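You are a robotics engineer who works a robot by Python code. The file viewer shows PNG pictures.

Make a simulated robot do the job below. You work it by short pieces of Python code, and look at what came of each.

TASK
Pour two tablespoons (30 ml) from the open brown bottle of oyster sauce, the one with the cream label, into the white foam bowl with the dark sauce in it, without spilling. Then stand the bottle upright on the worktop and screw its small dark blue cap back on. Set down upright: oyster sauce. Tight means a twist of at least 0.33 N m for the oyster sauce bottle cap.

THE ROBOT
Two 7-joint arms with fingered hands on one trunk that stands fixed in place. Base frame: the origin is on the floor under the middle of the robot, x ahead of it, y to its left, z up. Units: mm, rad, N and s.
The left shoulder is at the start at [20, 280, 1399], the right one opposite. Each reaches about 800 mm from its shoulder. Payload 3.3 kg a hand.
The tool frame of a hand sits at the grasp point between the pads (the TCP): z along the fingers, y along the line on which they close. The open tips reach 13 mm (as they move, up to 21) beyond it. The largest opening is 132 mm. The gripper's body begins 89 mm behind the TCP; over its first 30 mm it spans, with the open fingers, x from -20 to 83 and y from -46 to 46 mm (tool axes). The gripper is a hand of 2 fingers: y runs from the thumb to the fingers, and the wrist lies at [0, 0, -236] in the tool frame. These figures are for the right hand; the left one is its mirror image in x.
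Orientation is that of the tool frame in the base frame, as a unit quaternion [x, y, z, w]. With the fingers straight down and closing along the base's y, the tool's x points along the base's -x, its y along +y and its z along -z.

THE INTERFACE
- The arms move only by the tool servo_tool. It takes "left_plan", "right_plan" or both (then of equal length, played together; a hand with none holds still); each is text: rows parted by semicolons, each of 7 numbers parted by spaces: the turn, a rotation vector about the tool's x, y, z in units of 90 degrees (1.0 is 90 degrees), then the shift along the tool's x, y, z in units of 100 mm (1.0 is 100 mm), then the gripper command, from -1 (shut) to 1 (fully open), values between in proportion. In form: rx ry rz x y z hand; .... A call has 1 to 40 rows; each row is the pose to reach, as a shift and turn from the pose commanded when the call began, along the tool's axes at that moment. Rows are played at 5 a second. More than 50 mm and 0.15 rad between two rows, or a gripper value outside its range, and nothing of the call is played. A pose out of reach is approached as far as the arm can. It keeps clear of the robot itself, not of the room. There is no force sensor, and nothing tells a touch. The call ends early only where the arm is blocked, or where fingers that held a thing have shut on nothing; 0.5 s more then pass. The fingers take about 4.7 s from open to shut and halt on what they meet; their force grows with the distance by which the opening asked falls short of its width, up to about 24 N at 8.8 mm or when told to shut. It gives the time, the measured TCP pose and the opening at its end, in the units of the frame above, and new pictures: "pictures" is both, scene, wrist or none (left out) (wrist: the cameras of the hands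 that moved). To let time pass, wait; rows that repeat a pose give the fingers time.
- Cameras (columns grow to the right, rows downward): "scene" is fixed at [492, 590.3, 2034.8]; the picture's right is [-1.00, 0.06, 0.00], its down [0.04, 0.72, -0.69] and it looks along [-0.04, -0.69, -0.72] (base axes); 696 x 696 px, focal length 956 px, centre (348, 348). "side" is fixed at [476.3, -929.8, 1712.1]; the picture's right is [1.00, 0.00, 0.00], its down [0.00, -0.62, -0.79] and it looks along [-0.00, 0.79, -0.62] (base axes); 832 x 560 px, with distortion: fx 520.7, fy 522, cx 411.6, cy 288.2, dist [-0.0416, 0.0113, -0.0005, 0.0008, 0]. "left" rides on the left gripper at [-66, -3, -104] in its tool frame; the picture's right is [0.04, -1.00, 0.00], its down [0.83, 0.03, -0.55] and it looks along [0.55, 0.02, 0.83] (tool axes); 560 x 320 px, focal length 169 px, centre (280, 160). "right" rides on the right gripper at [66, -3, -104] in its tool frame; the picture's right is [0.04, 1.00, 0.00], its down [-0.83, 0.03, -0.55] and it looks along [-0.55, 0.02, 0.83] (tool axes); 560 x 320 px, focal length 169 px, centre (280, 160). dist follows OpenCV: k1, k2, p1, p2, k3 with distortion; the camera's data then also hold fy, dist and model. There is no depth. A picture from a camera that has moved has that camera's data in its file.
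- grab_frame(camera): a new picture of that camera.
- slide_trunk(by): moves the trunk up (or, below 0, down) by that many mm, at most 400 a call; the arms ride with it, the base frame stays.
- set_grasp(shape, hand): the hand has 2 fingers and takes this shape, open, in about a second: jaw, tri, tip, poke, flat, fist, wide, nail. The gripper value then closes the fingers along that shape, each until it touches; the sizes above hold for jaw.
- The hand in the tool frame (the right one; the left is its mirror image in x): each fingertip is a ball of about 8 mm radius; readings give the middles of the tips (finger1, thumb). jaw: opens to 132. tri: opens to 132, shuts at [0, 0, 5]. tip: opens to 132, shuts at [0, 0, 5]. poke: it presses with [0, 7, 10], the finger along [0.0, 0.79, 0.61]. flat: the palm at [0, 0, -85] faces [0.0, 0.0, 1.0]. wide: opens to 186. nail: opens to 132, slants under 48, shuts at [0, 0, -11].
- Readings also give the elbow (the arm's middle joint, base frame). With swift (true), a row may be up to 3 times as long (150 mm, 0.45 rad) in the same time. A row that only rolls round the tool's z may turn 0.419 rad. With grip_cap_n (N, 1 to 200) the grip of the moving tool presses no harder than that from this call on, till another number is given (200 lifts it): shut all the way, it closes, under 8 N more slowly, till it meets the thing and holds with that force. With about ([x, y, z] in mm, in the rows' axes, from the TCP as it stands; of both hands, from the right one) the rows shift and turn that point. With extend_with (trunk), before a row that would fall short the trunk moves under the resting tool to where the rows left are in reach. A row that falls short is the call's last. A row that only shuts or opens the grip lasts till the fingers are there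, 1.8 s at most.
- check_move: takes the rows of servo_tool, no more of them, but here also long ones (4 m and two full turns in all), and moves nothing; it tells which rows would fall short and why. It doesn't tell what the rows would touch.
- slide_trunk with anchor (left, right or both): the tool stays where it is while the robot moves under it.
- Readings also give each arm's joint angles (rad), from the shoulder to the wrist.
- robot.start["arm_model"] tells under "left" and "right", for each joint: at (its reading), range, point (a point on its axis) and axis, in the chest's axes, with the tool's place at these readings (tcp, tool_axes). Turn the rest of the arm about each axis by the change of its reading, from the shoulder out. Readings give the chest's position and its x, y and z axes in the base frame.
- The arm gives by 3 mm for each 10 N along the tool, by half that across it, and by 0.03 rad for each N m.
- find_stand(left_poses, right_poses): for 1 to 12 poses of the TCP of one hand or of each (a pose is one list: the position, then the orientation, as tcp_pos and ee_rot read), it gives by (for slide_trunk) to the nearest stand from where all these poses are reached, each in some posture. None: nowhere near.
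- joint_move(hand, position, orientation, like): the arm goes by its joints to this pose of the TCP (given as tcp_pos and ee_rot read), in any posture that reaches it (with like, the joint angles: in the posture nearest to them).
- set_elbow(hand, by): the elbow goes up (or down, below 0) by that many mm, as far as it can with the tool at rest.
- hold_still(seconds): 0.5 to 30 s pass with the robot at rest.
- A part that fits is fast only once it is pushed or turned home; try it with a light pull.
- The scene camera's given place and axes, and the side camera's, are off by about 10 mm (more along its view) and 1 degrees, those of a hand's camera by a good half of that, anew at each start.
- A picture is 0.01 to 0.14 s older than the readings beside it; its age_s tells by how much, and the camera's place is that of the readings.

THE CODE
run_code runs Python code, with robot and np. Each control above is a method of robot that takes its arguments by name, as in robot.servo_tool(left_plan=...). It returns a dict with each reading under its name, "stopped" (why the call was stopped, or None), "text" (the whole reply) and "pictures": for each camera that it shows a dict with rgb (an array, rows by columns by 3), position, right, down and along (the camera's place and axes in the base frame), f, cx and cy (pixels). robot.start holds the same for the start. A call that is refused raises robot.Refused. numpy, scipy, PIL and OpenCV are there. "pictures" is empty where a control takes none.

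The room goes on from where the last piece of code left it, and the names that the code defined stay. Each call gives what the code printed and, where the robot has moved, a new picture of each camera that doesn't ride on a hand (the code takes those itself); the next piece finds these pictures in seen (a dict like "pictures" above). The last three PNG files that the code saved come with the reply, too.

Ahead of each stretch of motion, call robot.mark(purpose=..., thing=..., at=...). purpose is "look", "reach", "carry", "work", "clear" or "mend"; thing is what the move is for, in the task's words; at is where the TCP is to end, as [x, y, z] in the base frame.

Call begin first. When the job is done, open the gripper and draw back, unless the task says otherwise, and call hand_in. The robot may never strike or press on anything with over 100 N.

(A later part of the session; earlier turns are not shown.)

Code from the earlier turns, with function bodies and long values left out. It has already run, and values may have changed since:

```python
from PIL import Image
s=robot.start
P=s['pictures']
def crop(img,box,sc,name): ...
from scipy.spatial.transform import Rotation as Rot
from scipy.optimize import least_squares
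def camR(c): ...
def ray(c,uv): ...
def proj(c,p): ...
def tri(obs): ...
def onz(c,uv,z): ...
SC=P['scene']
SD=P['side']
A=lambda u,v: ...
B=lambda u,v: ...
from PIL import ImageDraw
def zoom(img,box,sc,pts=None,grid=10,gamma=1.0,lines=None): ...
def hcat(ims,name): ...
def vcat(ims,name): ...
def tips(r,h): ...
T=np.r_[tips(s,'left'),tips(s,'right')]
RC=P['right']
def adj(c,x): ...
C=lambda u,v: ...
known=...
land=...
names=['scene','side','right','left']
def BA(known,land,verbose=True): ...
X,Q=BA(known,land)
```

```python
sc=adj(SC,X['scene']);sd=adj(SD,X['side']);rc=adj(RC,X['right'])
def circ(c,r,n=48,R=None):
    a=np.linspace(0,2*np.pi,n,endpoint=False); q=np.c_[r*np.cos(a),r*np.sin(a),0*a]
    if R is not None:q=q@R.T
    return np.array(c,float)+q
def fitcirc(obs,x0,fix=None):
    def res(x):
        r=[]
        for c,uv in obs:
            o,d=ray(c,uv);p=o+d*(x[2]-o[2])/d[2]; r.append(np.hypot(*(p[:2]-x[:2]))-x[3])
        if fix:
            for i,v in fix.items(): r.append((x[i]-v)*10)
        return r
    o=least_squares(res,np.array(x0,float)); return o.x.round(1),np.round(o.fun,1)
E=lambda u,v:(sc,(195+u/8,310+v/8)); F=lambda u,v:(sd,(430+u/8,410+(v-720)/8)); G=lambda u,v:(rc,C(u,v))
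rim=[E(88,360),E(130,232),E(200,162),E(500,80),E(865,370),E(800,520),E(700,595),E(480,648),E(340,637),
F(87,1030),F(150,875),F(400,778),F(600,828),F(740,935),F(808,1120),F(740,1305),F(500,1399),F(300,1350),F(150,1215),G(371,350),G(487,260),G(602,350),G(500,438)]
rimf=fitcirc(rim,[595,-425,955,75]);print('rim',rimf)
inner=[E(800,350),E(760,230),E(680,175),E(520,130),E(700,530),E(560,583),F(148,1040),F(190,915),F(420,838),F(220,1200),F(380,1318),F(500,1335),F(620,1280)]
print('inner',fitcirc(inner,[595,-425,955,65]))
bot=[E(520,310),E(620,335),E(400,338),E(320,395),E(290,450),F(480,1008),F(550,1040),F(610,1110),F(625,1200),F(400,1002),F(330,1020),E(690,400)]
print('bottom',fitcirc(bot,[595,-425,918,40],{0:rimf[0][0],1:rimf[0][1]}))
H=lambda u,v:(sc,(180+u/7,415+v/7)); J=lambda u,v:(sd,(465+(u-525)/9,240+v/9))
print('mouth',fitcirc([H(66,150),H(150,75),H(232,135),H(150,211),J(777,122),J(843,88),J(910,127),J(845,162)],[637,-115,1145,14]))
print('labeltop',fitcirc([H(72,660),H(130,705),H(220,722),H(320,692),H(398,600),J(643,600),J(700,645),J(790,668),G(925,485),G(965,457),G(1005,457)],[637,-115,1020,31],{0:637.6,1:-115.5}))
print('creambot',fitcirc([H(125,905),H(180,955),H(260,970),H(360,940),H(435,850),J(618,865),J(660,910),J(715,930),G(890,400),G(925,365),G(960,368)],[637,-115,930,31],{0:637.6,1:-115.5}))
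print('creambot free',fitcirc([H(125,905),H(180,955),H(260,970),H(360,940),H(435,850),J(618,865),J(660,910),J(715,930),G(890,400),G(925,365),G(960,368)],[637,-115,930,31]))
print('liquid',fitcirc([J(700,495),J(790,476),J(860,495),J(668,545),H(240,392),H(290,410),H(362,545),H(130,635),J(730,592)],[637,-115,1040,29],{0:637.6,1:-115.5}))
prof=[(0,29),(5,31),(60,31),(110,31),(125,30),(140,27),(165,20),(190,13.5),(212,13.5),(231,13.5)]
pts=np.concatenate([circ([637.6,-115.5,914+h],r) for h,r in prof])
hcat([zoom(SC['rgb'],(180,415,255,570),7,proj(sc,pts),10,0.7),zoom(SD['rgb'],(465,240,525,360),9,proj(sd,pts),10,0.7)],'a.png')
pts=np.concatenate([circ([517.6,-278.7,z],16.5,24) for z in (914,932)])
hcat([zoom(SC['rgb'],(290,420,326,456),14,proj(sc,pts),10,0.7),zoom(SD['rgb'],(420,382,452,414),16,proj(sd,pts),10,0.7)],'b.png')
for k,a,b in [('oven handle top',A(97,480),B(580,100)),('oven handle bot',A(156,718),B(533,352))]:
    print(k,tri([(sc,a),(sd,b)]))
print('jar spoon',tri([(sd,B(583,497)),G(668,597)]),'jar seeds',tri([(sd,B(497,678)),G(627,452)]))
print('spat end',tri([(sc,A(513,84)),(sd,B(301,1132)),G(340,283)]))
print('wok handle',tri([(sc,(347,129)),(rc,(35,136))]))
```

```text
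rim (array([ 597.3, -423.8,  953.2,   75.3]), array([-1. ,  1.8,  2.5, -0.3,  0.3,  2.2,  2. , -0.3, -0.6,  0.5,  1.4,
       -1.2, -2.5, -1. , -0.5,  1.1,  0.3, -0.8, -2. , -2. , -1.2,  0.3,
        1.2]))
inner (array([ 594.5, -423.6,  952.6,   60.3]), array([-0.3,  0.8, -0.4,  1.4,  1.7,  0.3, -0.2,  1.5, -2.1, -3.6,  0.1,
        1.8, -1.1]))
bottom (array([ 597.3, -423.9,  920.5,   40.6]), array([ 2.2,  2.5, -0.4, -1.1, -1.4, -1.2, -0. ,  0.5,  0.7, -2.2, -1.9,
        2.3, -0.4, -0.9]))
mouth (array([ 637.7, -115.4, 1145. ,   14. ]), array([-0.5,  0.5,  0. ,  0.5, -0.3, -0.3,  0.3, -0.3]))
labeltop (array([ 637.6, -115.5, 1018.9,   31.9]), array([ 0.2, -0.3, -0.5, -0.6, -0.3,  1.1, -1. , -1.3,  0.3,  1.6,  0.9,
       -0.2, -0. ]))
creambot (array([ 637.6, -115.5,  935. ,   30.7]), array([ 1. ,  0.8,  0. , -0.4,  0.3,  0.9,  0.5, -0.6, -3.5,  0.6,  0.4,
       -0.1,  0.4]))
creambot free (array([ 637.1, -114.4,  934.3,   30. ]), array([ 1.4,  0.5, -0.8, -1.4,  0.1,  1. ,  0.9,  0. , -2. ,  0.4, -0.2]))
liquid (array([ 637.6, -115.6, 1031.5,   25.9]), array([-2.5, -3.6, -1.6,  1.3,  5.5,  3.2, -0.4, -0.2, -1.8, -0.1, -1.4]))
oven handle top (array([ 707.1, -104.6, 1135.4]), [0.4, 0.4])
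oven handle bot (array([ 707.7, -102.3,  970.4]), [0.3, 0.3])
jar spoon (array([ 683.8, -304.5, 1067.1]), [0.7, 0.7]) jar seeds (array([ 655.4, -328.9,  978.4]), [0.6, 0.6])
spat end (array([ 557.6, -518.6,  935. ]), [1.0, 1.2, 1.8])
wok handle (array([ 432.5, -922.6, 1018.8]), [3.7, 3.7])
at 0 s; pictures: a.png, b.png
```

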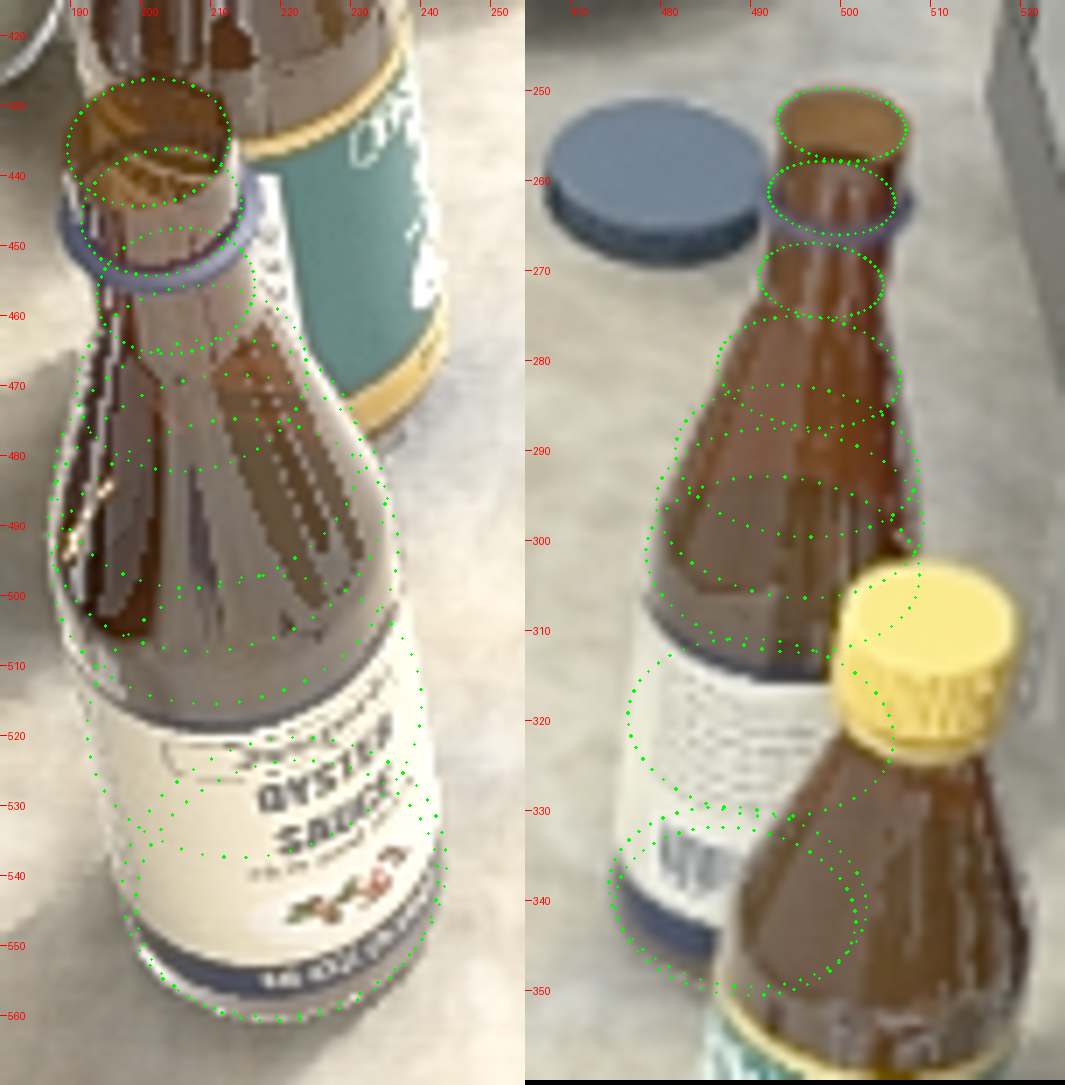

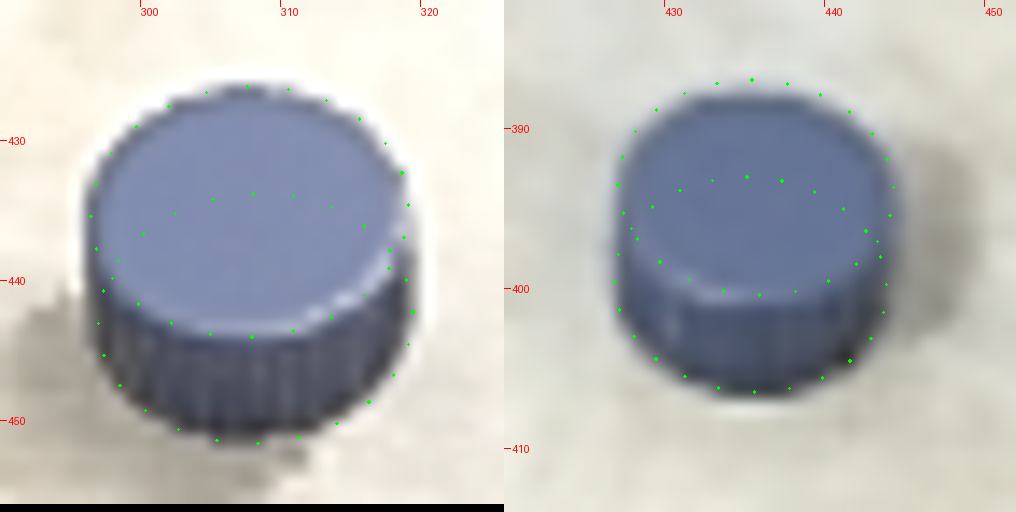

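```python
AM=s['arm_model']
def fk(h,q,chest=None,full=False):
    m=AM[h]; R=np.eye(3);t=np.zeros(3);pts=[]
    for i in range(7):
        p=np.array(m['point'][i]);a=np.array(m['axis'][i]);a=a/np.linalg.norm(a)
        pts.append(R@p+t)
        Ri=Rot.from_rotvec(a*(q[i]-m['at'][i])).as_matrix()
        t=R@(p-Ri@p)+t;R=R@Ri
    pos=R@np.array(m['tcp'])+t;Rt=R@np.array(m['tool_axes']).T
    if chest is not None:
        cp,cR=chest;pos=cp+cR@pos;Rt=cR@Rt;pts=[cp+cR@p for p in pts]
    return (pos,Rt,np.array(pts)) if full else (pos,Rt)
def chest(r,dz=0): return np.array(r['chest position'])+[0,0,dz],np.array(r['chest axes']).T
def ik(h,p,R,q0,ch,w=0.3):
    rg=np.array(AM[h]['range']);q0=np.clip(q0,rg[:,0]+.02,rg[:,1]-.02)
    def res(q):
        pp,RR=fk(h,q,ch)
        return np.r_[pp-p,300*Rot.from_matrix(RR@R.T).as_rotvec(),w*(q-q0),0.15*((q-rg.mean(1))/(rg[:,1]-rg[:,0])*2)**3]
    o=least_squares(res,q0,bounds=(rg[:,0],rg[:,1]))
    return o.x,np.linalg.norm(o.fun[:6])
def Rside(h,yaw,roll=0,pitch=0):
    z=np.array([1.,0,0]);x=np.array([0,0,1.])*(1 if h=='right' else -1)
    R0=np.c_[x,np.cross(z,x),z]
    return Rot.from_euler('z',yaw,degrees=True).as_matrix()@Rot.from_euler('x',roll,degrees=True).as_matrix()@Rot.from_euler('y',pitch,degrees=True).as_matrix()@R0
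def Rdown(yaw): return Rot.from_euler('z',yaw,degrees=True).as_matrix()@np.diag([-1.,1,-1])
np.set_printoptions(suppress=True,precision=2,linewidth=160)
# finger joints in tool frame
Rr=Rot.from_quat(s['right_ee_rot']).as_matrix()
for uv in [C(1178,265),C(1257,448),C(46,215),(160,189)]:
    o,d=ray(rc,uv);o=Rr.T@(o-s['right_tcp_pos']);d=Rr.T@d;print((o+d*(10.5-o[0])/d[0]))
rng=np.random.default_rng(0)
def sols(h,p,R,dz,n=14):
    rg=np.array(AM[h]['range']);out=[]
    for i in range(n):
        q,e=ik(h,np.array(p,float),R,rng.uniform(rg[:,0],rg[:,1]) if i else np.array(s[h+'_joint angles']),chest(s,dz),w=0.1)
        if e<1: out.append((i,q,fk(h,q,chest(s,dz),True)[2][3]))
    return out
for nm,h,p,R in [('grasp','right',[640,-115,1005],Rside('right',10)),('pour','right',[530,-300,1010],Rside('right',28,88)),('cap','right',[518,-279,930],Rdown(0)),('screw','right',[510,-150,1145],Rdown(0)),('hold','left',[510,-150,985],Rside('left',-40))]:
    print(nm)
    for i,q,el in sols(h,p,R,-130): print('  ',i,q,el.round())
```

```text
[ 10.5   66.3  -21.08]
[ 10.5   56.27 -50.7 ]
[ 10.5  -66.75 -20.62]
[ 10.5  -55.21 -49.68]
grasp
   0 [ 0.37 -0.13 -0.31  1.26  0.16 -0.08  1.56] [ 149. -234. 1010.]
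   4 [ 0.41 -0.04 -0.47  1.26  0.28 -0.11  1.69] [ 158. -254. 1012.]
   7 [ 1.31  0.16 -2.45  1.15  0.83 -0.97 -3.  ] [ 294. -309. 1171.]
   8 [ 1.37  0.12 -2.57  1.17  0.78 -1.04 -2.86] [ 300. -300. 1186.]
   9 [ 1.31  0.16 -2.45  1.15  0.83 -0.97 -3.  ] [ 294. -309. 1171.]
   12 [ 0.58  0.16 -0.95  1.21  0.57 -0.23  2.08] [ 192. -302. 1033.]
   13 [ 0.38 -0.1  -0.36  1.26  0.2  -0.09  1.6 ] [ 152. -241. 1011.]
pour
   1 [ 1.34 -0.32  2.2   1.67  0.16 -1.94  0.66] [ 293. -211. 1188.]
   2 [ 0.64  1.06 -1.41  1.63  0.63  0.1  -2.05] [ 123. -520. 1138.]
   3 [ 1.13 -0.35  1.75  1.59  0.94 -2.01  0.24] [ 274. -207. 1143.]
   4 [ 1.24 -0.35  1.97  1.64  0.57 -1.96  0.44] [ 284. -204. 1167.]
   5 [ 0.15  0.88 -0.54  1.67  0.11  0.18 -2.33] [  74. -494. 1077.]
   6 [ 1.11  1.   -2.16  1.58  0.99 -0.03 -1.85] [ 171. -512. 1176.]
   7 [ 0.42  1.02 -1.06  1.65  0.45  0.14 -2.15] [ 103. -516. 1117.]
   10 [ 1.13 -0.35  1.75  1.59  0.94 -2.01  0.24] [ 274. -207. 1143.]
   11 [ 1.44 -0.21  2.51  1.65 -0.44 -1.95  0.99] [ 303. -236. 1209.]
cap
   4 [ 1.63  0.15 -2.17  0.64 -1.24  0.5   0.55] [ 312. -301. 1271.]
   5 [ 1.7   0.17 -2.35  0.8  -1.07  0.6   0.74] [ 310. -308. 1287.]
   6 [ 0.86 -0.02  0.12  1.07 -0.3  -1.94 -1.35] [ 259. -277. 1100.]
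   7 [ 1.65 -0.16  2.22  0.69  1.2   0.53  2.54] [ 311. -255. 1275.]
   8 [ 1.66 -0.17  2.23  0.7   1.19  0.54  2.53] [ 311. -254. 1276.]
   10 [ 1.78 -0.15  2.57  0.93  0.82  0.7   2.19] [ 309. -250. 1306.]
   12 [ 1.64  0.16 -2.17  0.65 -1.24  0.5   0.56] [ 312. -302. 1271.]
   13 [ 1.4  -0.14  0.5   0.09  1.39 -1.05 -2.89] [ 310. -253. 1244.]
screw
hold
   0 [ 1.21 -0.28 -2.57  0.99  0.81 -0.8  -2.97] [ 270.  187. 1148.]
   3 [ 0.8  -0.1  -1.71  1.03  0.68 -0.27  2.49] [ 223.  223. 1066.]
   7 [ 0.67 -0.11 -1.44  1.06  0.56 -0.15  2.26] [ 200.  222. 1046.]
   10 [ 0.31 -0.31 -0.64  1.13  0.    0.01  1.52] [ 125.  176. 1016.]
   11 [ 0.38 -0.24 -0.82  1.12  0.14  0.    1.69] [ 140.  192. 1017.]
   13 [ 0.27 -0.37 -0.5   1.12 -0.11  0.01  1.39] [ 114.  162. 1018.]
at 0 s; pictures: none, as the robot has not moved
```

```python
def margin(h,q):
    rg=np.array(AM[h]['range']);return np.minimum(q-rg[:,0],rg[:,1]-q)
def show(nm,h,p,R,dz,n=10,k=3):
    S=sols(h,p,R,dz,n); S.sort(key=lambda t:-margin(h,t[1])[:6].min())
    print(nm,p,dz,len(S))
    for i,q,el in S[:k]: print('     ',q,el.round(),'m',margin(h,q)[:6].min().round(2))
for dz in (-80,-40,0,40):
    for p in ([500,-130],[520,-130],[500,-180]):
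        show('screw','right',p+[1145],Rdown(0),dz,k=1)
        show('hold','left',p+[995],Rside('left',-38),dz,k=1)
for yaw in (-30,-45):
    m=np.array([-np.sin(np.radians(yaw)),np.cos(np.radians(yaw)),0])
    show('pour %d'%yaw,'right',list((np.array([596,-424,1010])-140*m).round()),Rside('right',yaw,-88),-130)
```

```text
screw [500, -130, 1145] -80 2
      [ 2.09 -0.21 -2.52  0.83 -1.06  1.06  1.07] [ 276. -204. 1438.] m 0.04
hold [500, -130, 995] -80 3
      [ 0.4  -0.16 -1.04  1.04  0.35  0.08  1.88] [ 144.  210. 1063.] m 0.24
screw [520, -130, 1145] -80 0
hold [520, -130, 995] -80 7
      [ 0.39 -0.24 -0.81  0.95  0.17  0.16  1.73] [ 144.  192. 1069.] m 0.16
screw [500, -180, 1145] -80 3
      [ 2.08 -0.29  2.57  0.82  1.3   0.91  2.74] [ 280. -211. 1435.] m 0.0
hold [500, -180, 995] -80 8
      [ 0.4  -0.4  -0.81  0.77  0.22  0.23  1.66] [ 139.  148. 1087.] m 0.0
screw [500, -130, 1145] -40 5
      [ 2.02 -0.17 -2.46  0.88 -1.04  0.93  1.11] [ 286. -213. 1461.] m 0.11
hold [500, -130, 995] -40 7
      [ 0.42 -0.24 -1.02  0.76  0.36  0.28  1.92] [ 146.  187. 1112.] m 0.16
screw [520, -130, 1145] -40 0
hold [520, -130, 995] -40 0
screw [500, -180, 1145] -40 2
      [ 2.06 -0.02 -2.45  1.03 -1.01  0.86  1.08] [ 287. -256. 1476.] m 0.11
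hold [500, -180, 995] -40 0
screw [500, -130, 1145] 0 4
      [ 1.85 -0.17 -2.26  0.7  -1.28  0.73  0.89] [ 298. -209. 1458.] m 0.19
hold [500, -130, 995] 0 0
screw [520, -130, 1145] 0 2
      [ 1.83 -0.26 -2.57  0.58 -1.06  1.    0.99] [ 294. -189. 1447.] m 0.0
hold [520, -130, 995] 0 0
screw [500, -180, 1145] 0 4
      [ 1.94  0.01 -2.35  1.   -1.08  0.72  1.02] [ 299. -262. 1486.] m 0.21
hold [500, -180, 995] 0 0
screw [500, -130, 1145] 40 2
      [ 1.74 -0.16 -2.22  0.67 -1.26  0.63  0.87] [ 302. -210. 1471.] m 0.21
hold [500, -130, 995] 40 0
screw [520, -130, 1145] 40 5
      [ 1.01 -0.26 -0.    0.9  -0.38 -1.95 -0.99] [ 273. -204. 1313.] m 0.06
hold [520, -130, 995] 40 0
screw [500, -180, 1145] 40 1
      [ 1.81  0.02 -2.24  0.92 -1.16  0.58  0.94] [ 307. -264. 1491.] m 0.3
hold [500, -180, 995] 40 0
pour -30 [np.float64(526.0), np.float64(-545.0), np.float64(1010.0)] -130 6
      [ 0.04  0.42 -0.05  1.61  0.52 -0.28  0.37] [  60. -399. 1004.] m 0.83
      [ 0.05  0.35  0.05  1.62  0.44 -0.26  0.3 ] [  60. -382.  998.] m 0.76
      [ 0.11  0.09  0.39  1.64  0.13 -0.2   0.05] [  77. -316.  984.] m 0.49
pour -45 [np.float64(497.0), np.float64(-523.0), np.float64(1010.0)] -130 7
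      [ 0.12  0.17 -0.11  1.64  0.9  -0.25  0.02] [  83. -327.  987.] m 0.57
      [ 0.12  0.11 -0.03  1.65  0.82 -0.22 -0.03] [  82. -311.  985.] m 0.51
      [ 0.17  0.36 -0.37  1.6   1.11 -0.37  0.16] [  91. -372. 1000.] m 0.35
at 0 s; pictures: none, as the robot has not moved
```

```python
def best(h,p,R,dz,q0):
    rg=np.array(AM[h]['range']);ch=chest(s,dz);p=np.array(p,float)
    def res(q):
        pp,RR=fk(h,q,ch)
        return np.r_[pp-p,300*Rot.from_matrix(RR@R.T).as_rotvec(),0.6*np.exp(-margin(h,q)[:6]/0.2)]
    o=least_squares(res,np.array(q0,float),bounds=(rg[:,0],rg[:,1]))
    return o.x,round(float(np.linalg.norm(o.fun[:6])),1),round(float(margin(h,o.x)[:6].min()),2)
qs=[2.0,-0.1,-2.4,0.9,-1.05,0.9,1.1];qh=[0.4,-0.2,-1.,0.8,0.36,0.28,1.9]
for dz in (-40,-20,0):
    print('dz',dz,'grasp',best('right',[641,-115,1005],Rside('right',12),dz,[0.4,0,-0.4,1,0.2,0,1.6]))
    print('   cap',best('right',[518,-279,930],Rdown(0),dz,[1.6,.15,-2.2,.7,-1.1,.5,.6]))
    for p in ([495,-130],[495,-150],[495,-170],[505,-150]):
        print('  ',p,'screw',best('right',p+[1150],Rdown(0),dz,qs))
        for yaw,pt in ((-45,15),(-50,25)):
            print('        hold',yaw,pt,best('left',p+[990],Rside('left',yaw,0,pt),dz,qh))
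qpre,e,m=best('right',[500,-145,1030],Rside('right',12),-40,[0.1,0,-0.4,1.5,0.2,0,1.6]);print(qpre,e,m)
q0=np.array(s['right_joint angles'])
for t in np.linspace(0,1,11):
    p,R,pts=fk('right',q0+(qpre-q0)*t,chest(s,-40),True);print(p.round(),R[:,2],pts[3].round())
```

```text
dz -40 grasp (array([ 0.62, -0.01, -1.03,  0.62,  0.63,  0.14,  2.32]), 0.0, 0.39)
   cap (array([ 1.41,  0.03, -2.45,  0.4 , -0.95,  0.69,  0.67]), 0.0, 0.12)
   [495, -130] screw (array([ 2.  , -0.16, -2.36,  0.85, -1.18,  0.87,  1.  ]), 0.0, 0.21)
        hold -45 15 (array([ 0.75,  0.  , -1.6 ,  1.09,  0.36, -0.27,  2.48]), 0.0, 0.4)
        hold -50 25 (array([ 0.89,  0.05, -1.57,  1.18,  0.04, -0.37,  2.62]), 0.0, 0.45)
   [495, -150] screw (array([ 2.01, -0.09, -2.33,  0.91, -1.19,  0.83,  0.99]), 0.0, 0.23)
        hold -45 15 (array([ 0.76, -0.07, -1.6 ,  1.  ,  0.36, -0.26,  2.5 ]), 0.0, 0.33)
        hold -50 25 (array([ 0.89, -0.03, -1.57,  1.1 ,  0.04, -0.36,  2.63]), 0.0, 0.37)
   [495, -170] screw (array([ 2.02, -0.02, -2.32,  0.97, -1.19,  0.79,  0.97]), 0.0, 0.24)
        hold -45 15 (array([ 0.76, -0.16, -1.61,  0.9 ,  0.36, -0.24,  2.51]), 0.0, 0.25)
        hold -50 25 (array([ 0.9 , -0.1 , -1.58,  1.01,  0.04, -0.34,  2.63]), 0.0, 0.3)
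   [505, -150] screw (array([ 1.98, -0.15, -2.4 ,  0.78, -1.2 ,  0.9 ,  0.92]), 0.0, 0.16)
        hold -45 15 (array([ 0.77, -0.09, -1.6 ,  0.95,  0.34, -0.23,  2.52]), 0.0, 0.31)
        hold -50 25 (array([ 0.91, -0.05, -1.57,  1.04,  0.03, -0.32,  2.64]), 0.0, 0.36)
dz -20 grasp (array([ 0.57, -0.12, -0.56,  0.51,  0.35,  0.42,  1.93]), 0.0, 0.28)
   cap (array([ 1.36,  0.01, -2.57,  0.35, -0.83,  0.77,  0.78]), 0.4, 0.0)
   [495, -130] screw (array([ 1.96, -0.14, -2.33,  0.86, -1.17,  0.81,  1.02]), 0.0, 0.24)
        hold -45 15 (array([ 0.72, -0.04, -1.59,  0.98,  0.37, -0.19,  2.47]), 0.0, 0.36)
        hold -50 25 (array([ 0.85,  0.02, -1.57,  1.09,  0.07, -0.31,  2.59]), 0.0, 0.42)
   [495, -150] screw (array([ 1.97, -0.07, -2.31,  0.93, -1.17,  0.76,  1.01]), 0.0, 0.26)
        hold -45 15 (array([ 0.72, -0.12, -1.59,  0.88,  0.37, -0.17,  2.48]), 0.0, 0.28)
        hold -50 25 (array([ 0.86, -0.06, -1.58,  1.  ,  0.07, -0.29,  2.6 ]), 0.0, 0.34)
   [495, -170] screw (array([ 1.98, -0.01, -2.3 ,  0.98, -1.17,  0.73,  0.99]), 0.0, 0.27)
        hold -45 15 (array([ 0.71, -0.21, -1.58,  0.75,  0.37, -0.14,  2.49]), 0.0, 0.19)
        hold -50 25 (array([ 0.86, -0.14, -1.58,  0.9 ,  0.07, -0.27,  2.6 ]), 0.0, 0.26)
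   [505, -150] screw (array([ 1.94, -0.13, -2.36,  0.79, -1.19,  0.83,  0.93]), 0.0, 0.2)
        hold -45 15 (array([ 0.73, -0.14, -1.58,  0.81,  0.35, -0.14,  2.5 ]), 0.0, 0.26)
        hold -50 25 (array([ 0.87, -0.08, -1.58,  0.94,  0.06, -0.26,  2.61]), 0.0, 0.32)
dz 0 grasp (array([ 0.68, -0.2 , -0.11,  0.2 , -0.  ,  0.66,  1.49]), 2.9, 0.17)
   cap (array([ 1.31,  0.01, -2.57,  0.33, -0.79,  0.74,  0.8 ]), 5.3, 0.0)
   [495, -130] screw (array([ 1.91, -0.13, -2.3 ,  0.87, -1.16,  0.75,  1.03]), 0.0, 0.26)
        hold -45 15 (array([ 0.68, -0.09, -1.56,  0.84,  0.38, -0.1 ,  2.46]), 0.0, 0.31)
        hold -50 25 (array([ 0.82, -0.02, -1.58,  0.99,  0.1 , -0.24,  2.57]), 0.0, 0.38)
   [495, -150] screw (array([ 1.92, -0.06, -2.29,  0.93, -1.16,  0.71,  1.01]), 0.0, 0.28)
        hold -45 15 (array([ 0.67, -0.18, -1.54,  0.72,  0.37, -0.06,  2.45]), 0.0, 0.22)
        hold -50 25 (array([ 0.82, -0.1 , -1.58,  0.89,  0.1 , -0.22,  2.57]), 0.0, 0.3)
   [495, -170] screw (array([ 1.93,  0.  , -2.28,  0.99, -1.16,  0.68,  1.  ]), 0.0, 0.29)
        hold -45 15 (array([ 0.65, -0.29, -1.45,  0.57,  0.34,  0.02,  2.38]), 0.0, 0.11)
        hold -50 25 (array([ 0.82, -0.19, -1.58,  0.77,  0.1 , -0.19,  2.58]), 0.0, 0.21)
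   [505, -150] screw (array([ 1.89, -0.11, -2.33,  0.8 , -1.18,  0.78,  0.94]), 0.0, 0.23)
        hold -45 15 (array([ 0.68, -0.21, -1.5 ,  0.64,  0.34, -0.01,  2.44]), 0.0, 0.19)
        hold -50 25 (array([ 0.83, -0.13, -1.58,  0.82,  0.08, -0.18,  2.59]), 0.0, 0.27)
[ 0.12  0.33 -0.9   1.61  0.67 -0.07  1.89] 0.0 0.73
[ 295. -362. 1229.] [ 0. -0. -1.] [ 101. -456. 1578.]
[ 330. -353. 1213.] [ 0.13  0.26 -0.96] [  85. -503. 1536.]
[ 367. -347. 1201.] [ 0.29  0.47 -0.83] [  70. -539. 1484.]
[ 402. -346. 1189.] [ 0.44  0.6  -0.66] [  57. -562. 1425.]
[ 433. -346. 1173.] [ 0.59  0.66 -0.47] [  48. -571. 1362.]
[ 460. -344. 1151.] [ 0.71  0.64 -0.29] [  43. -565. 1298.]
[ 481. -334. 1123.] [ 0.81  0.57 -0.14] [  43. -544. 1236.]
[ 495. -310. 1091.] [ 0.88  0.47 -0.04] [  46. -511. 1181.]
[ 504. -270. 1061.] [0.93 0.36 0.01] [  52. -466. 1135.]
[ 505. -214. 1039.] [0.96 0.27 0.02] [  61. -412. 1101.]
[ 500. -145. 1030.] [ 0.98  0.21 -0.  ] [  70. -352. 1080.]
at 0 s; pictures: none, as the robot has not moved
```

```python
def quat(R): return [float(v) for v in Rot.from_matrix(R).as_quat()]
def brief(r,hs=('right',)):
    print('t',r['t'],'stopped',r['stopped'],'chest',r.get('chest position'))
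    for h in hs: print(' ',h,r[h+'_tcp_pos'],r[h+'_ee_rot'],'w',r[h+'_width'],r[h+'_fingertips'],'q',r[h+'_joint angles'],'el',r[h+'_elbow'])
robot.mark(purpose='reach',thing='oyster sauce bottle',at=[641,-115,1002])
r=robot.slide_trunk(by=-50);brief(r)
Rg=Rside('right',12)
ppre=np.array([637.6,-115.5,1015])-125*Rg[:,2]
r=robot.joint_move(hand='right',position=[float(v) for v in ppre],orientation=quat(Rg),like=[0.1,0.2,-0.6,1.55,0.45,0.0,1.8]);brief(r);print(r['text'])
g=robot.grab_frame(camera='right');print(g.keys())
W1=g['pictures']['right'];r1=r
Image.fromarray(W1['rgb']).resize((1120,640),Image.BICUBIC).save('a.png')
```

```text
t 1.2 stopped None chest [3.1, -1.8, 1349.1]
  right [297.4, -364.4, 1218.2] [0.0, 1.0, 0.001, -0.001] w 131.9 [[0.4, 74.1, 5.0], [0.0, -73.8, 4.7]] q [-0.215, 2.491, 0.375, 2.171, -0.976, 0.709, 1.115] el [99.5, -448.4, 1575.9]
t 6.5 stopped None chest [2.6, -2.4, 1348.3]
  right [515.6, -141.9, 1014.3] [0.704, 0.075, 0.702, -0.074] w 132.0 [[0.4, 74.1, 5.0], [-0.1, -74.7, 5.0]] q [0.028, 0.175, -0.621, 1.574, 0.408, 0.007, 1.742] el [48.5, -313.9, 1061.3]
t: 6.5
left_tcp_pos: [284.4, -22.4, 1400.0]
left_ee_rot: [0.0, 1.0, 0.001, -0.001]
left_width: 131.9
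left_shape: jaw
left_fingertips: [[-0.1, 73.7, 4.5], [-0.2, -75.0, 5.5]]
left_joint angles: [2.908, -0.271, -2.306, 1.223, -0.044, 1.56, -0.747]
left_elbow: [105.5, 183.3, 1612.5]
right_tcp_pos: [515.6, -141.9, 1014.3]
right_ee_rot: [0.704, 0.075, 0.702, -0.074]
right_width: 132.0
right_shape: jaw
right_fingertips: [[0.4, 74.1, 5.0], [-0.1, -74.7, 5.0]]
right_joint angles: [0.028, 0.175, -0.621, 1.574, 0.408, 0.007, 1.742]
right_elbow: [48.5, -313.9, 1061.3]
trunk travel left (down, up): [-630.0, 131.0]
chest position: [2.6, -2.4, 1348.3]
chest axes: [[1.0, 0.0, -0.0051], [0.0, 1.0, 0.001], [0.0051, -0.001, 1.0]]
dict_keys(['stopped', 'text', 'taken', 'pictures'])
at 7 s; pictures: scene, side, a.png
```

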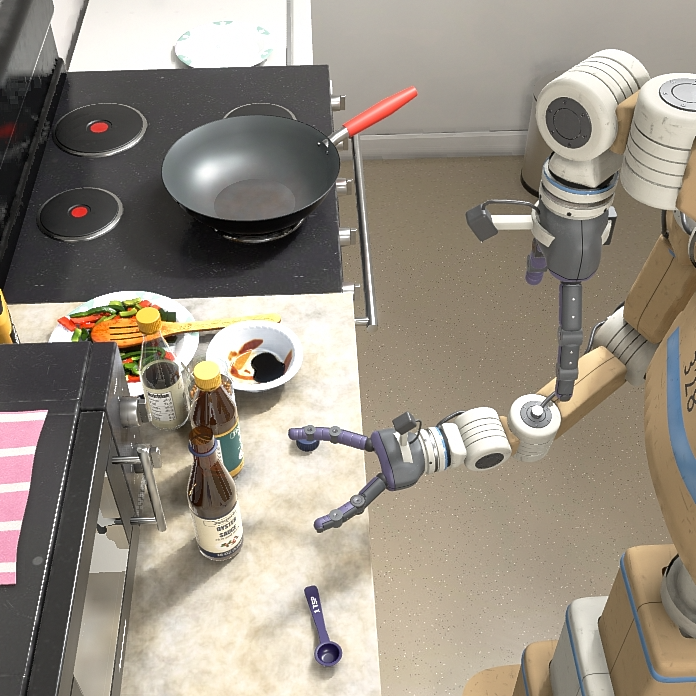

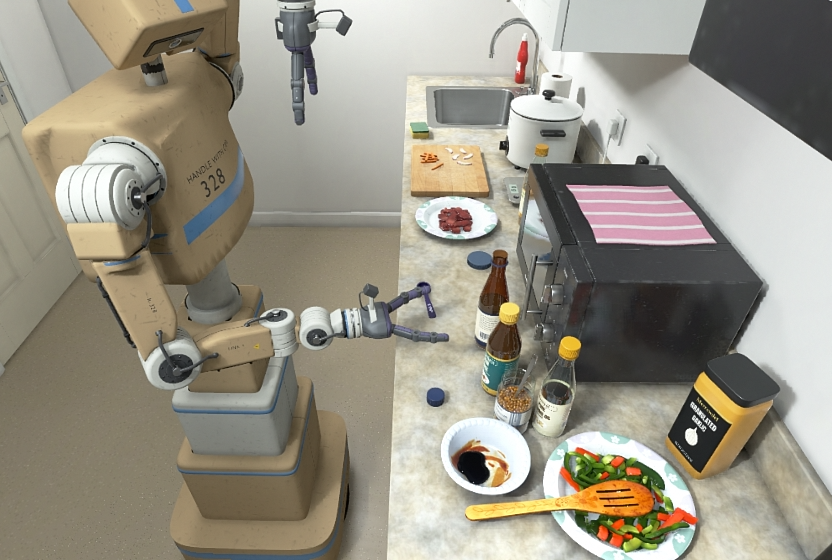

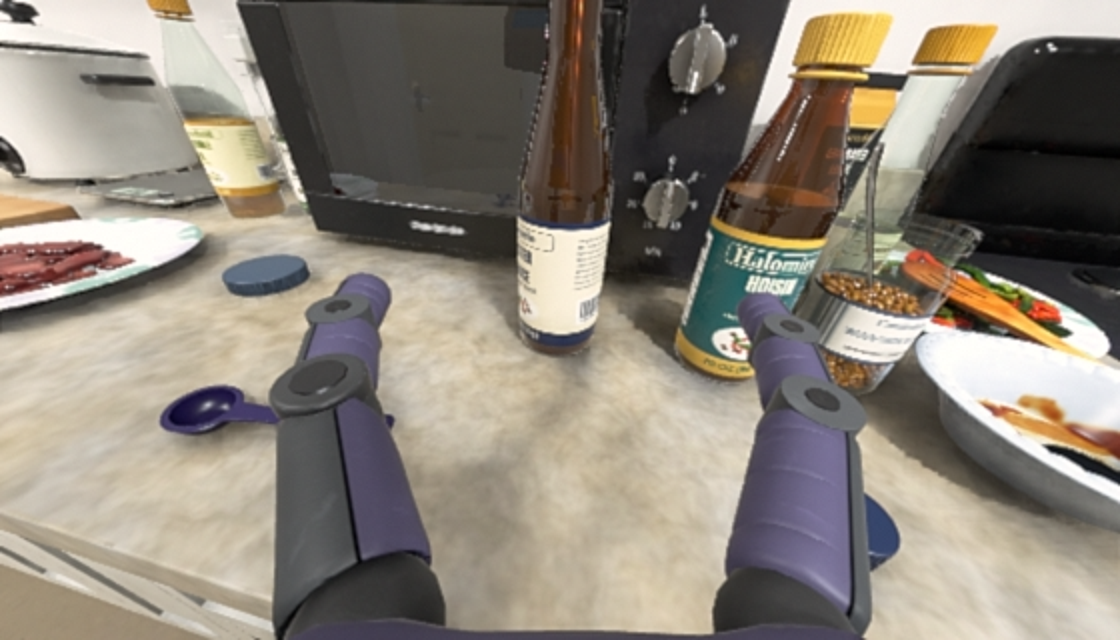

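```python
S1=dict(seen);T1=tips(r1,'right')
w1=adj(W1,X['right'])
hcat([zoom(S1['scene']['rgb'],(280,415,345,540),7,proj(sc,T1)),zoom(S1['side']['rgb'],(400,270,460,355),9,proj(sd,T1))],'a.png')
pts=np.concatenate([circ([637.6,-115.5,914+h],r_,24) for h,r_ in [(0,29),(21,31),(105,31),(140,27),(165,20),(190,13.5)]])
hcat([zoom(W1['rgb'],(245,0,320,185),6,None,10,0.55),zoom(W1['rgb'],(245,0,320,185),6,proj(w1,pts),10,0.55)],'b.png')
pts=np.r_[[Q[k] for k in ('teal','oil','spoon','dash','cap')],[[683.8,-304.5,1067.1]],circ([597.3,-423.8,953.2],75.3)]
zoom(W1['rgb'],(0,0,560,320),2.5,proj(w1,pts),20).save('c.png')
```

```text
at 7 s; pictures: a.png, b.png, c.png
```

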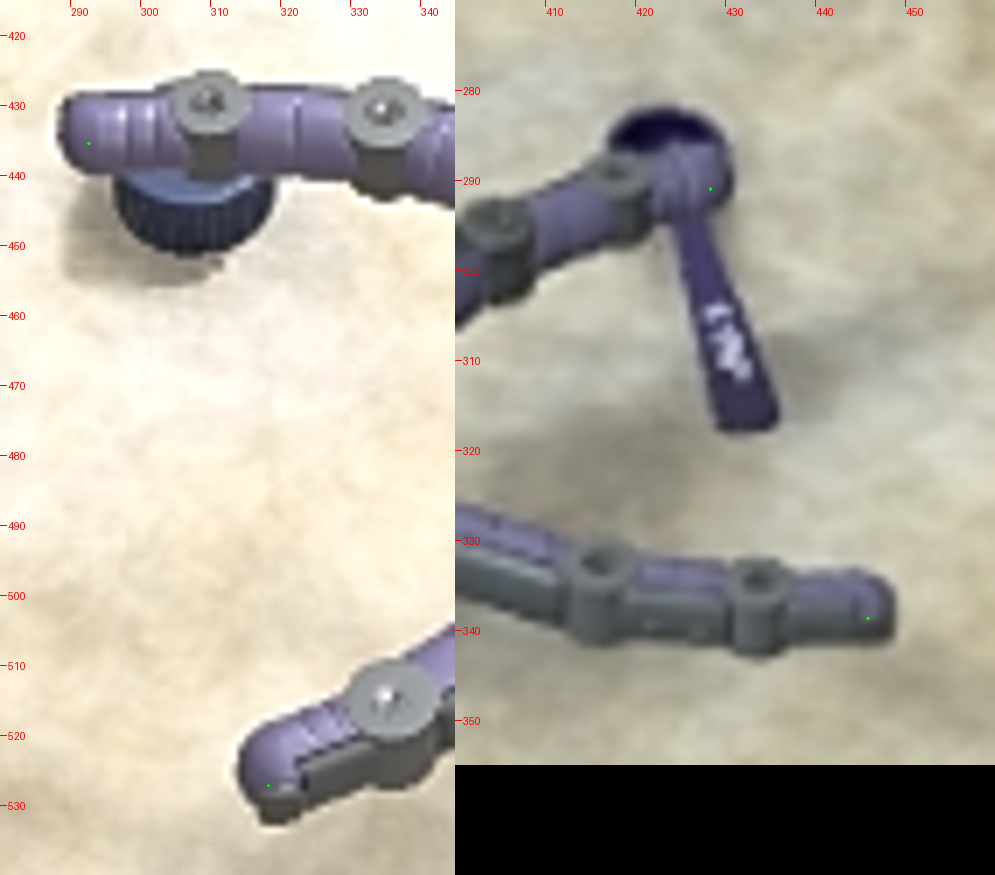

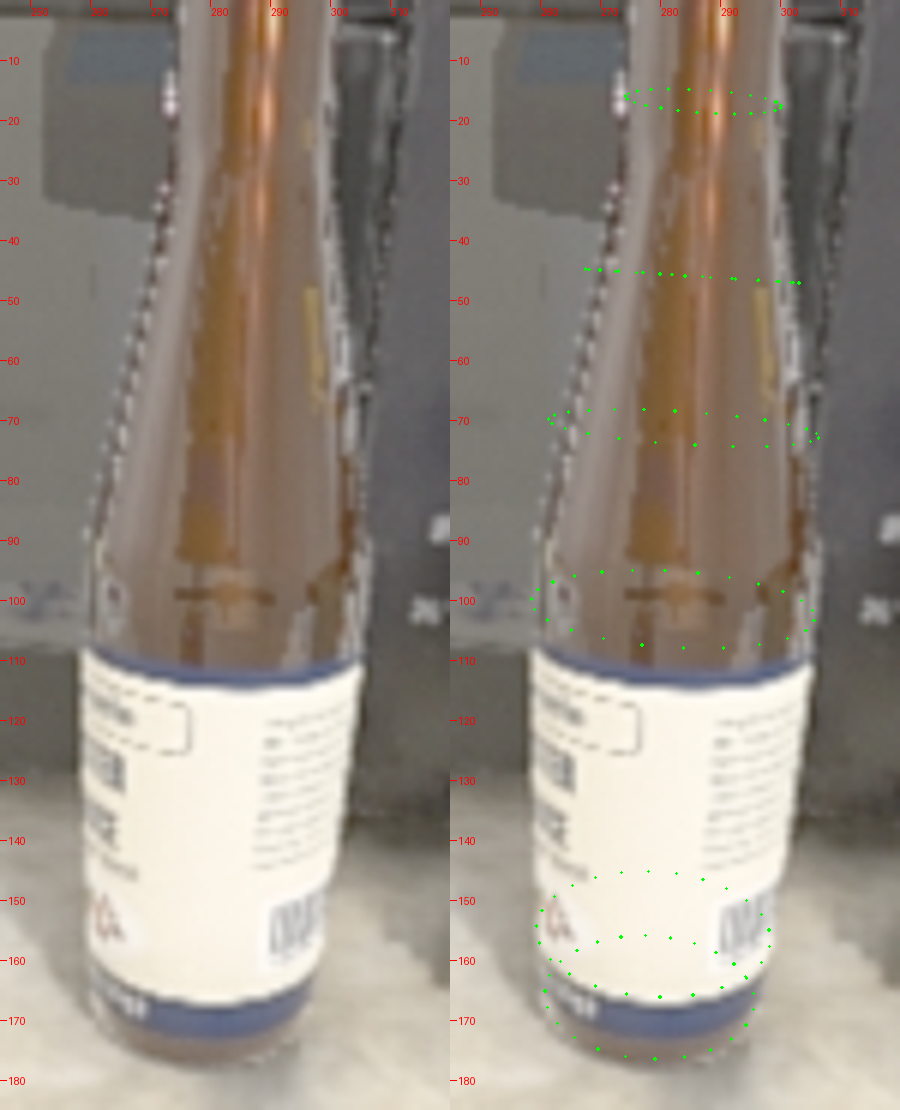

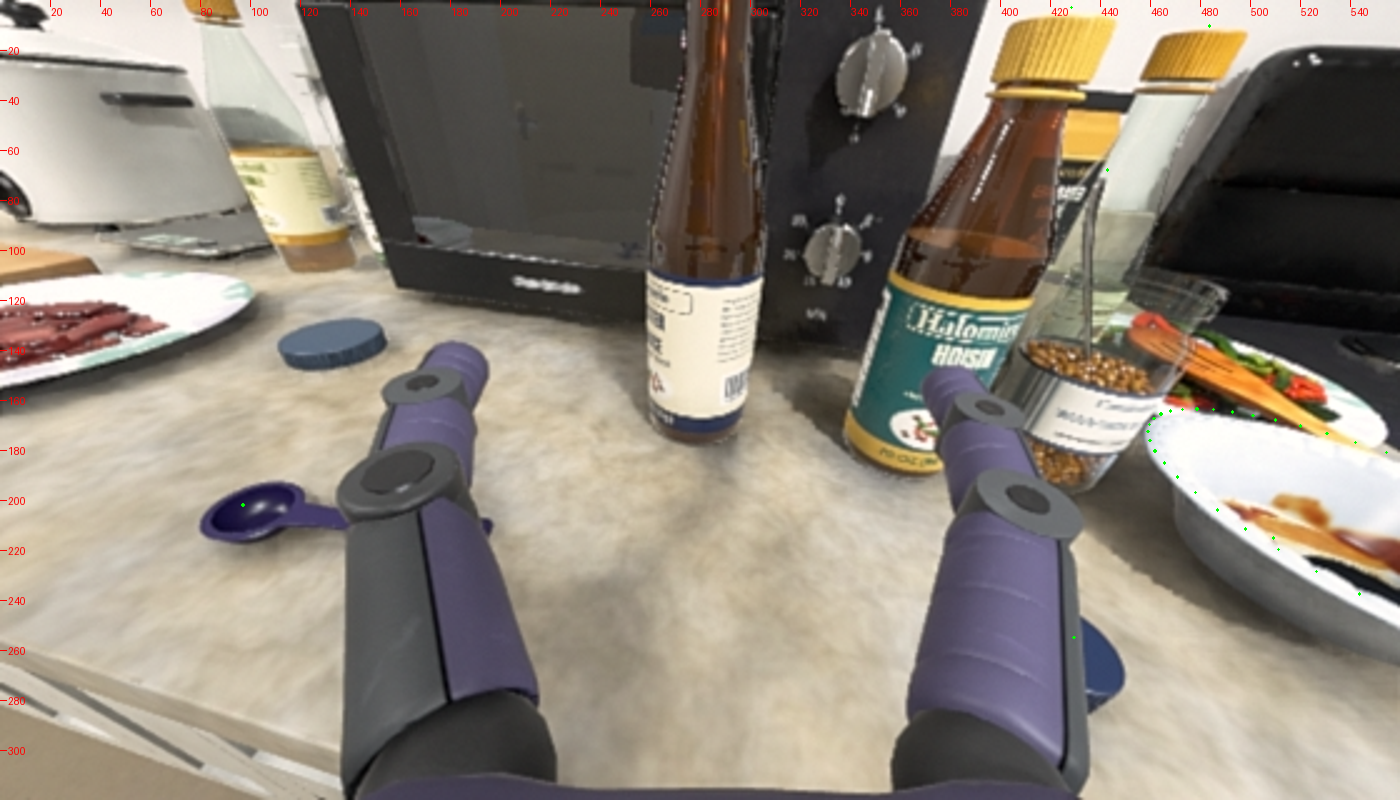

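```python
def vtips(r,h,o=1.5):
    R=Rot.from_quat(r[h+'_ee_rot']); return np.array(r[h+'_tcp_pos'])+R.apply(np.array(r[h+'_fingertips'])-[0,0,o])
T=np.r_[vtips(s,'left'),vtips(s,'right')];T1=vtips(r1,'right')
known=[('scene',SC,T[0],(573.0,353.7)),('scene',SC,T[1],(540.7,237.7)),('scene',SC,T[2],(478.2,252.5)),('scene',SC,T[3],(462.5,179.2)),
('side',SD,T[0],(311.0,63.2)),('side',SD,T[1],(296.0,89.3)),('side',SD,T[2],(298.0,253.3)),('side',SD,T[3],(277.7,320.5)),
('right',RC,T[2],C(1106,227)),('right',RC,T[3],C(113,182)),
('scene',SC,T1[0],(294.2,433.9)),('scene',SC,T1[1],(319.7,524.7)),('side',SD,T1[0],(444.8,337.4)),('side',SD,T1[1],(426.9,290))]
land['spoon'].append(('right',W1,(251/2.5,511/2.5)))
land['teal'].append(('right',W1,(1062/2.5,22/2.5)))
land['oil'].append(('right',W1,(1201/2.5,35/2.5)))
land['jarspoon']=[('side',SD,B(583,497)),('right',RC,C(668,597)),('right',W1,(1101/2.5,178/2.5))]
X,Q=BA(known,land)
sc=adj(SC,X['scene']);sd=adj(SD,X['side']);rc=adj(RC,X['right']);w1=adj(W1,X['right'])
K=lambda u,v:(w1,(245+u/6,v/6))
print('labeltop',fitcirc([H(72,668),H(130,713),H(220,733),H(320,702),H(398,612),J(643,612),J(700,657),J(790,682),G(925,485),G(965,457),G(1005,457),K(90,658),K(150,680),K(240,689),K(320,685),K(358,670)],[637,-115,1020,31]))
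print('creambot free',fitcirc([H(125,905),H(180,955),H(260,970),H(360,940),H(435,850),J(618,865),J(660,910),J(715,930),G(925,365),G(960,368),K(100,965),K(150,995),K(210,1004),K(270,995),K(315,968)],[637,-115,930,31]))
```

```text
scene [0.46 0.63 0.6 ] [-3.4  2.6 -2.5]
side [0.93 0.22 0.32] [-0.9 -2.4 -7.7]
right [ 0.   -0.31  0.48] [-2.7  2.3  1. ]
left [-0.  0. -0.] [ 0.  0. -0.]
mouth [ 639.6 -115.  1142.7] [0.7 0.9 1. ]
cap [ 518.  -279.3  928.2] [0.7 0.8 1.1]
teal [ 643.2 -243.5 1115.5] [0.7 0.7 0.6]
oil [ 727.  -337.9 1125.2] [0.8 0.8 0.7]
spoonend [518.1 -42.1 911.7] [0.8 1.  1.4]
spoon [497.7  58.3 922. ] [0.7 0.8 1. ]
dash [ 611.9 -423.3  912.2] [0.9 1.  1.3]
corner [ 437.4 -597.8  912.6] [1.2 2.3 2.8]
jarspoon [ 686.  -304.7 1064.5] [1.  0.7 0.7]
[-0.  -1.4  0.   2.2 -0.1 -0.9  0.3 -0.3 -0.8 -1.3 -0.8  0.6  0.3  0.4  0.7 -1.4 -0.6  0.2  0.1  0.8  0.1  0.1  0.   0.5  0.1  0.4  0.9  0.1 -0.1 -0.  -0.1
  0.   0.2  0.1  0.1  0.2  0.1  0.5 -0.1  0.5 -0.2  0.6 -0.   0.5  0.1 -0.2 -0.3 -0.5 -0.4 -0.3  0.1 -0.3 -0.   0.3  0.   0.   0.1 -0.  -0.1 -0.1  0.3  0.2
  0.  -1.  -0.1 -0.3  0.3  0.   0.3 -0.  -0.1 -0.1  0.2 -0.2 -0.3  0.6  0.4  0.5 -0.1 -0.2]
labeltop (array([ 639.5, -114.6, 1010.5,   30.8]), array([ 0.8, -0.5, -0.4, -0.6,  0.7,  2.1, -0.6, -0.4, -1.8, -3. , -0.9,  1.1,  0.3, -0.4,  1.6,  2.1]))
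creambot free (array([ 639.2, -115.3,  932.9,   32.5]), array([-0.2,  0.5,  0.2, -0.3, -0.4,  0.5,  0.9,  0. ,  1. ,  0.2, -0.5, -0.1, -0.3, -0.8, -0.6]))
at 7 s; pictures: none, as the robot has not moved
```

```python
from scipy.spatial.transform import Slerp
from scipy.interpolate import CubicSpline, PchipInterpolator
cmd={'right':(ppre.copy(),Rg.copy())}
def rows(h,poses):
    p0,R0=cmd[h];out=[];prev=np.zeros(3)
    for p,R,g in poses:
        rv=Rot.from_matrix(R0.T@R).as_rotvec();n=np.linalg.norm(rv)
        if n>1e-6:
            rv=min([rv+k*2*np.pi*rv/n for k in(-1,0,1)],key=lambda v:np.linalg.norm(v-prev))
        prev=rv
        out.append(' '.join('%.5f'%v for v in np.r_[rv/(np.pi/2),R0.T@(np.array(p)-p0)/100,g]))
    return '; '.join(out)
def play(right=None,left=None,**kw):
    a={}
    if right is not None:a['right_plan']=rows('right',right)
    if left is not None:a['left_plan']=rows('left',left)
    r=robot.servo_tool(**a,**kw)
    for h,ps in(('right',right),('left',left)):
        if ps is not None: cmd[h]=(np.array(ps[-1][0],float),ps[-1][1].copy())
    if r['stopped']: print('STOPPED',r['text'])
    return r
def err(r,h='right'):
    p,R=cmd[h];return (np.array(r[h+'_tcp_pos'])-p).round(1),np.degrees((Rot.from_quat(r[h+'_ee_rot'])*Rot.from_matrix(R).inv()).as_rotvec()).round(2)
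def sm(t): t=np.clip(t,0,1);return t*t*(3-2*t)
gw=lambda w:w/66-1
def line(h,p,R,n,g0,g1=None,start=None):
    p0,R0=start or cmd[h];g1=g0 if g1 is None else g1
    sl=Slerp([0,1],Rot.from_matrix([R0,R]))
    return [(p0+(np.array(p)-p0)*sm(i/n),sl(sm(i/n)).as_matrix(),g0+(g1-g0)*i/n) for i in range(1,n+1)]
pg=np.array([639.5,-115,998.])
path=line('right',pg,Rg,9,1,gw(84))
print(robot.check_move(right_plan=rows('right',path))['text'])
robot.mark(purpose='reach',thing='oyster sauce bottle',at=pg.tolist())
r=play(right=path,pictures='wrist');brief(r);print(err(r))
W2=r['pictures']['right'];r2=r
pts=np.concatenate([circ([639.5,-115,z],r_,36) for z,r_ in [(932.9,31.5),(1010.5,31.5)]])
zoom(W2['rgb'],(120,0,440,320),3.5,proj(adj(W2,X['right']),pts),20,0.7).save('a.png')
```

```text
every row is in reach
right fingertips at the last pose, as now bent (base frame): [[660.0, -186.0, 998.0], [629.0, -41.0, 998.0]]
t 8.8 stopped None chest [4.9, -0.9, 1348.6]
  right [638.2, -114.3, 997.8] [0.703, 0.075, 0.703, -0.075] w 88.2 [[0.3, 49.2, 5.2], [0.2, -52.5, 5.4]] q [0.463, -0.063, -0.524, 0.838, 0.293, 0.241, 1.82] el [173.5, -251.9, 1101.3]
(array([-1.3,  0.7, -0.2]), array([0.  , 0.  , 0.18]))
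at 9 s; pictures: scene, side, a.png
```

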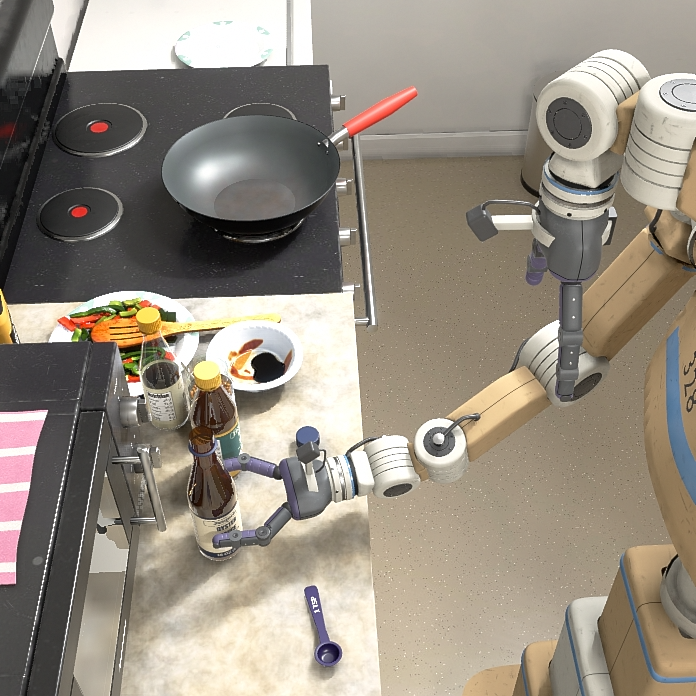

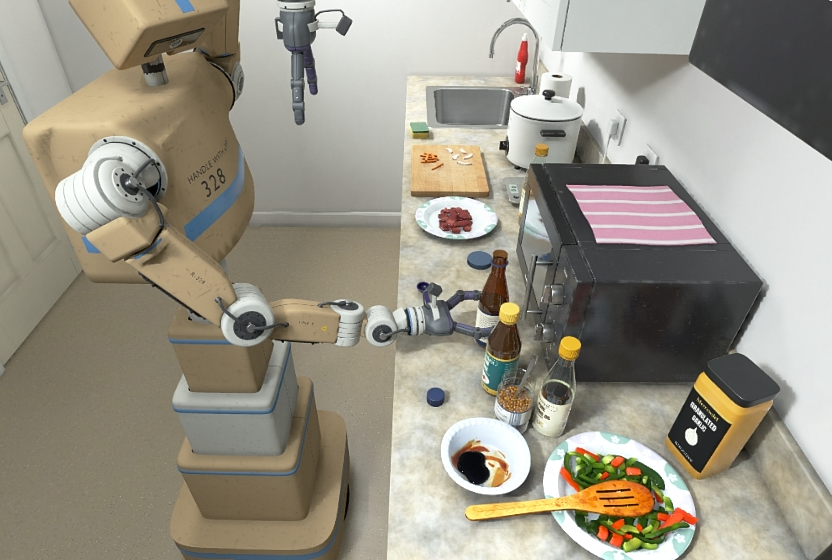

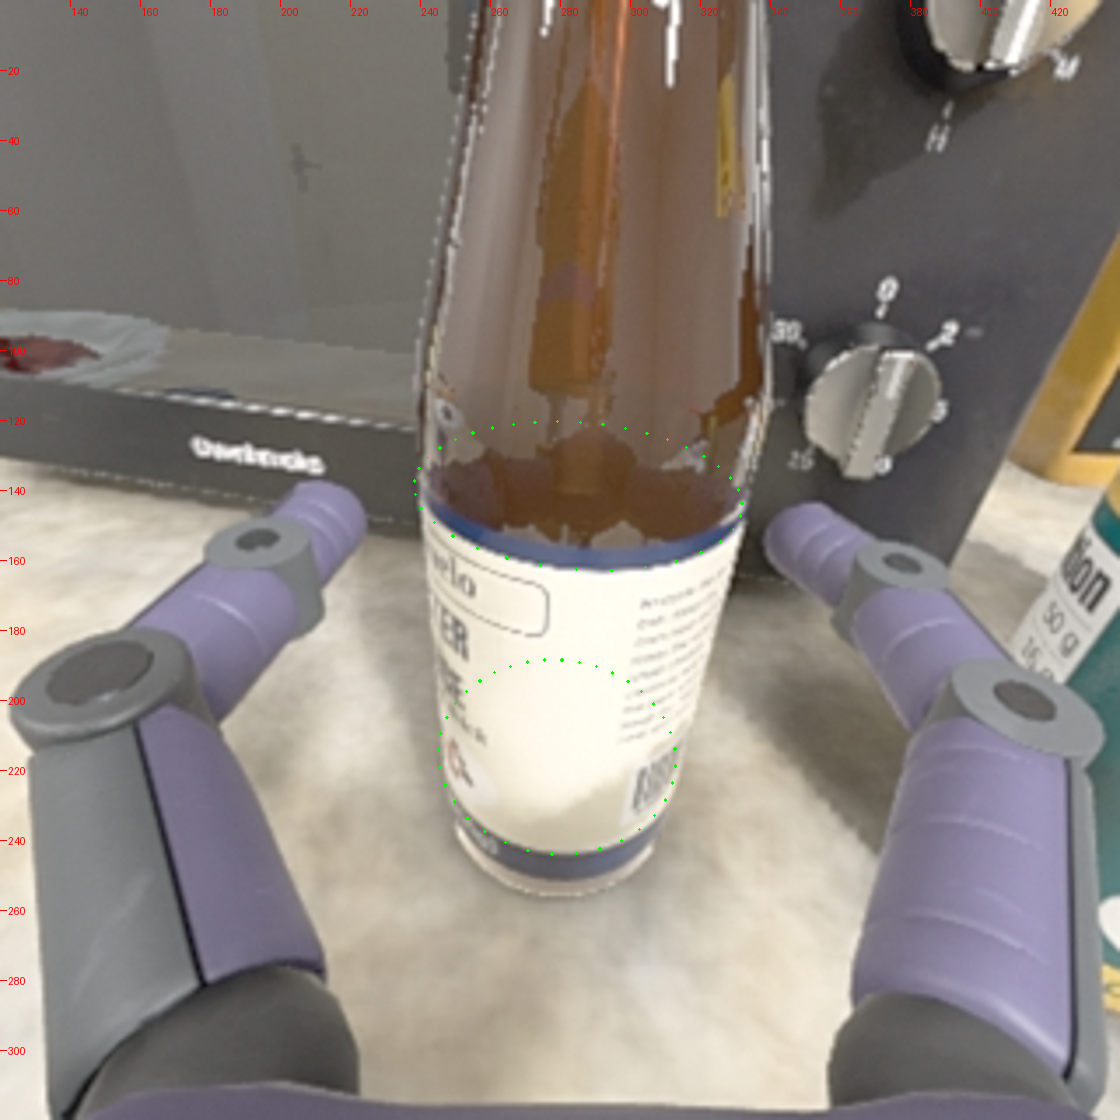

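```python
pg=pg+9*Rg[:,2]
robot.mark(purpose='reach',thing='oyster sauce bottle',at=pg.tolist())
path=line('right',pg,Rg,2,gw(84),gw(72))+[(pg,Rg,-1)]
r=play(right=path,pictures='wrist');brief(r);print(err(r))
W3=r['pictures']['right'];r3=r
zoom(W3['rgb'],(120,0,440,320),3.5,proj(adj(W3,X['right']),pts),20,0.7).save('a.png')
```

```text
t 10.8 stopped None chest [5.3, -0.6, 1348.6]
  right [649.1, -109.8, 998.0] [0.704, 0.076, 0.703, -0.075] w 50.5 [[1.1, 34.9, 4.4], [0.2, -29.6, 3.9]] q [0.511, -0.091, -0.51, 0.745, 0.286, 0.278, 1.824] el [182.7, -241.3, 1110.0]
(array([0.8, 3.3, 0. ]), array([-0.09,  0.07,  0.25]))
at 11 s; pictures: scene, side, a.png
```

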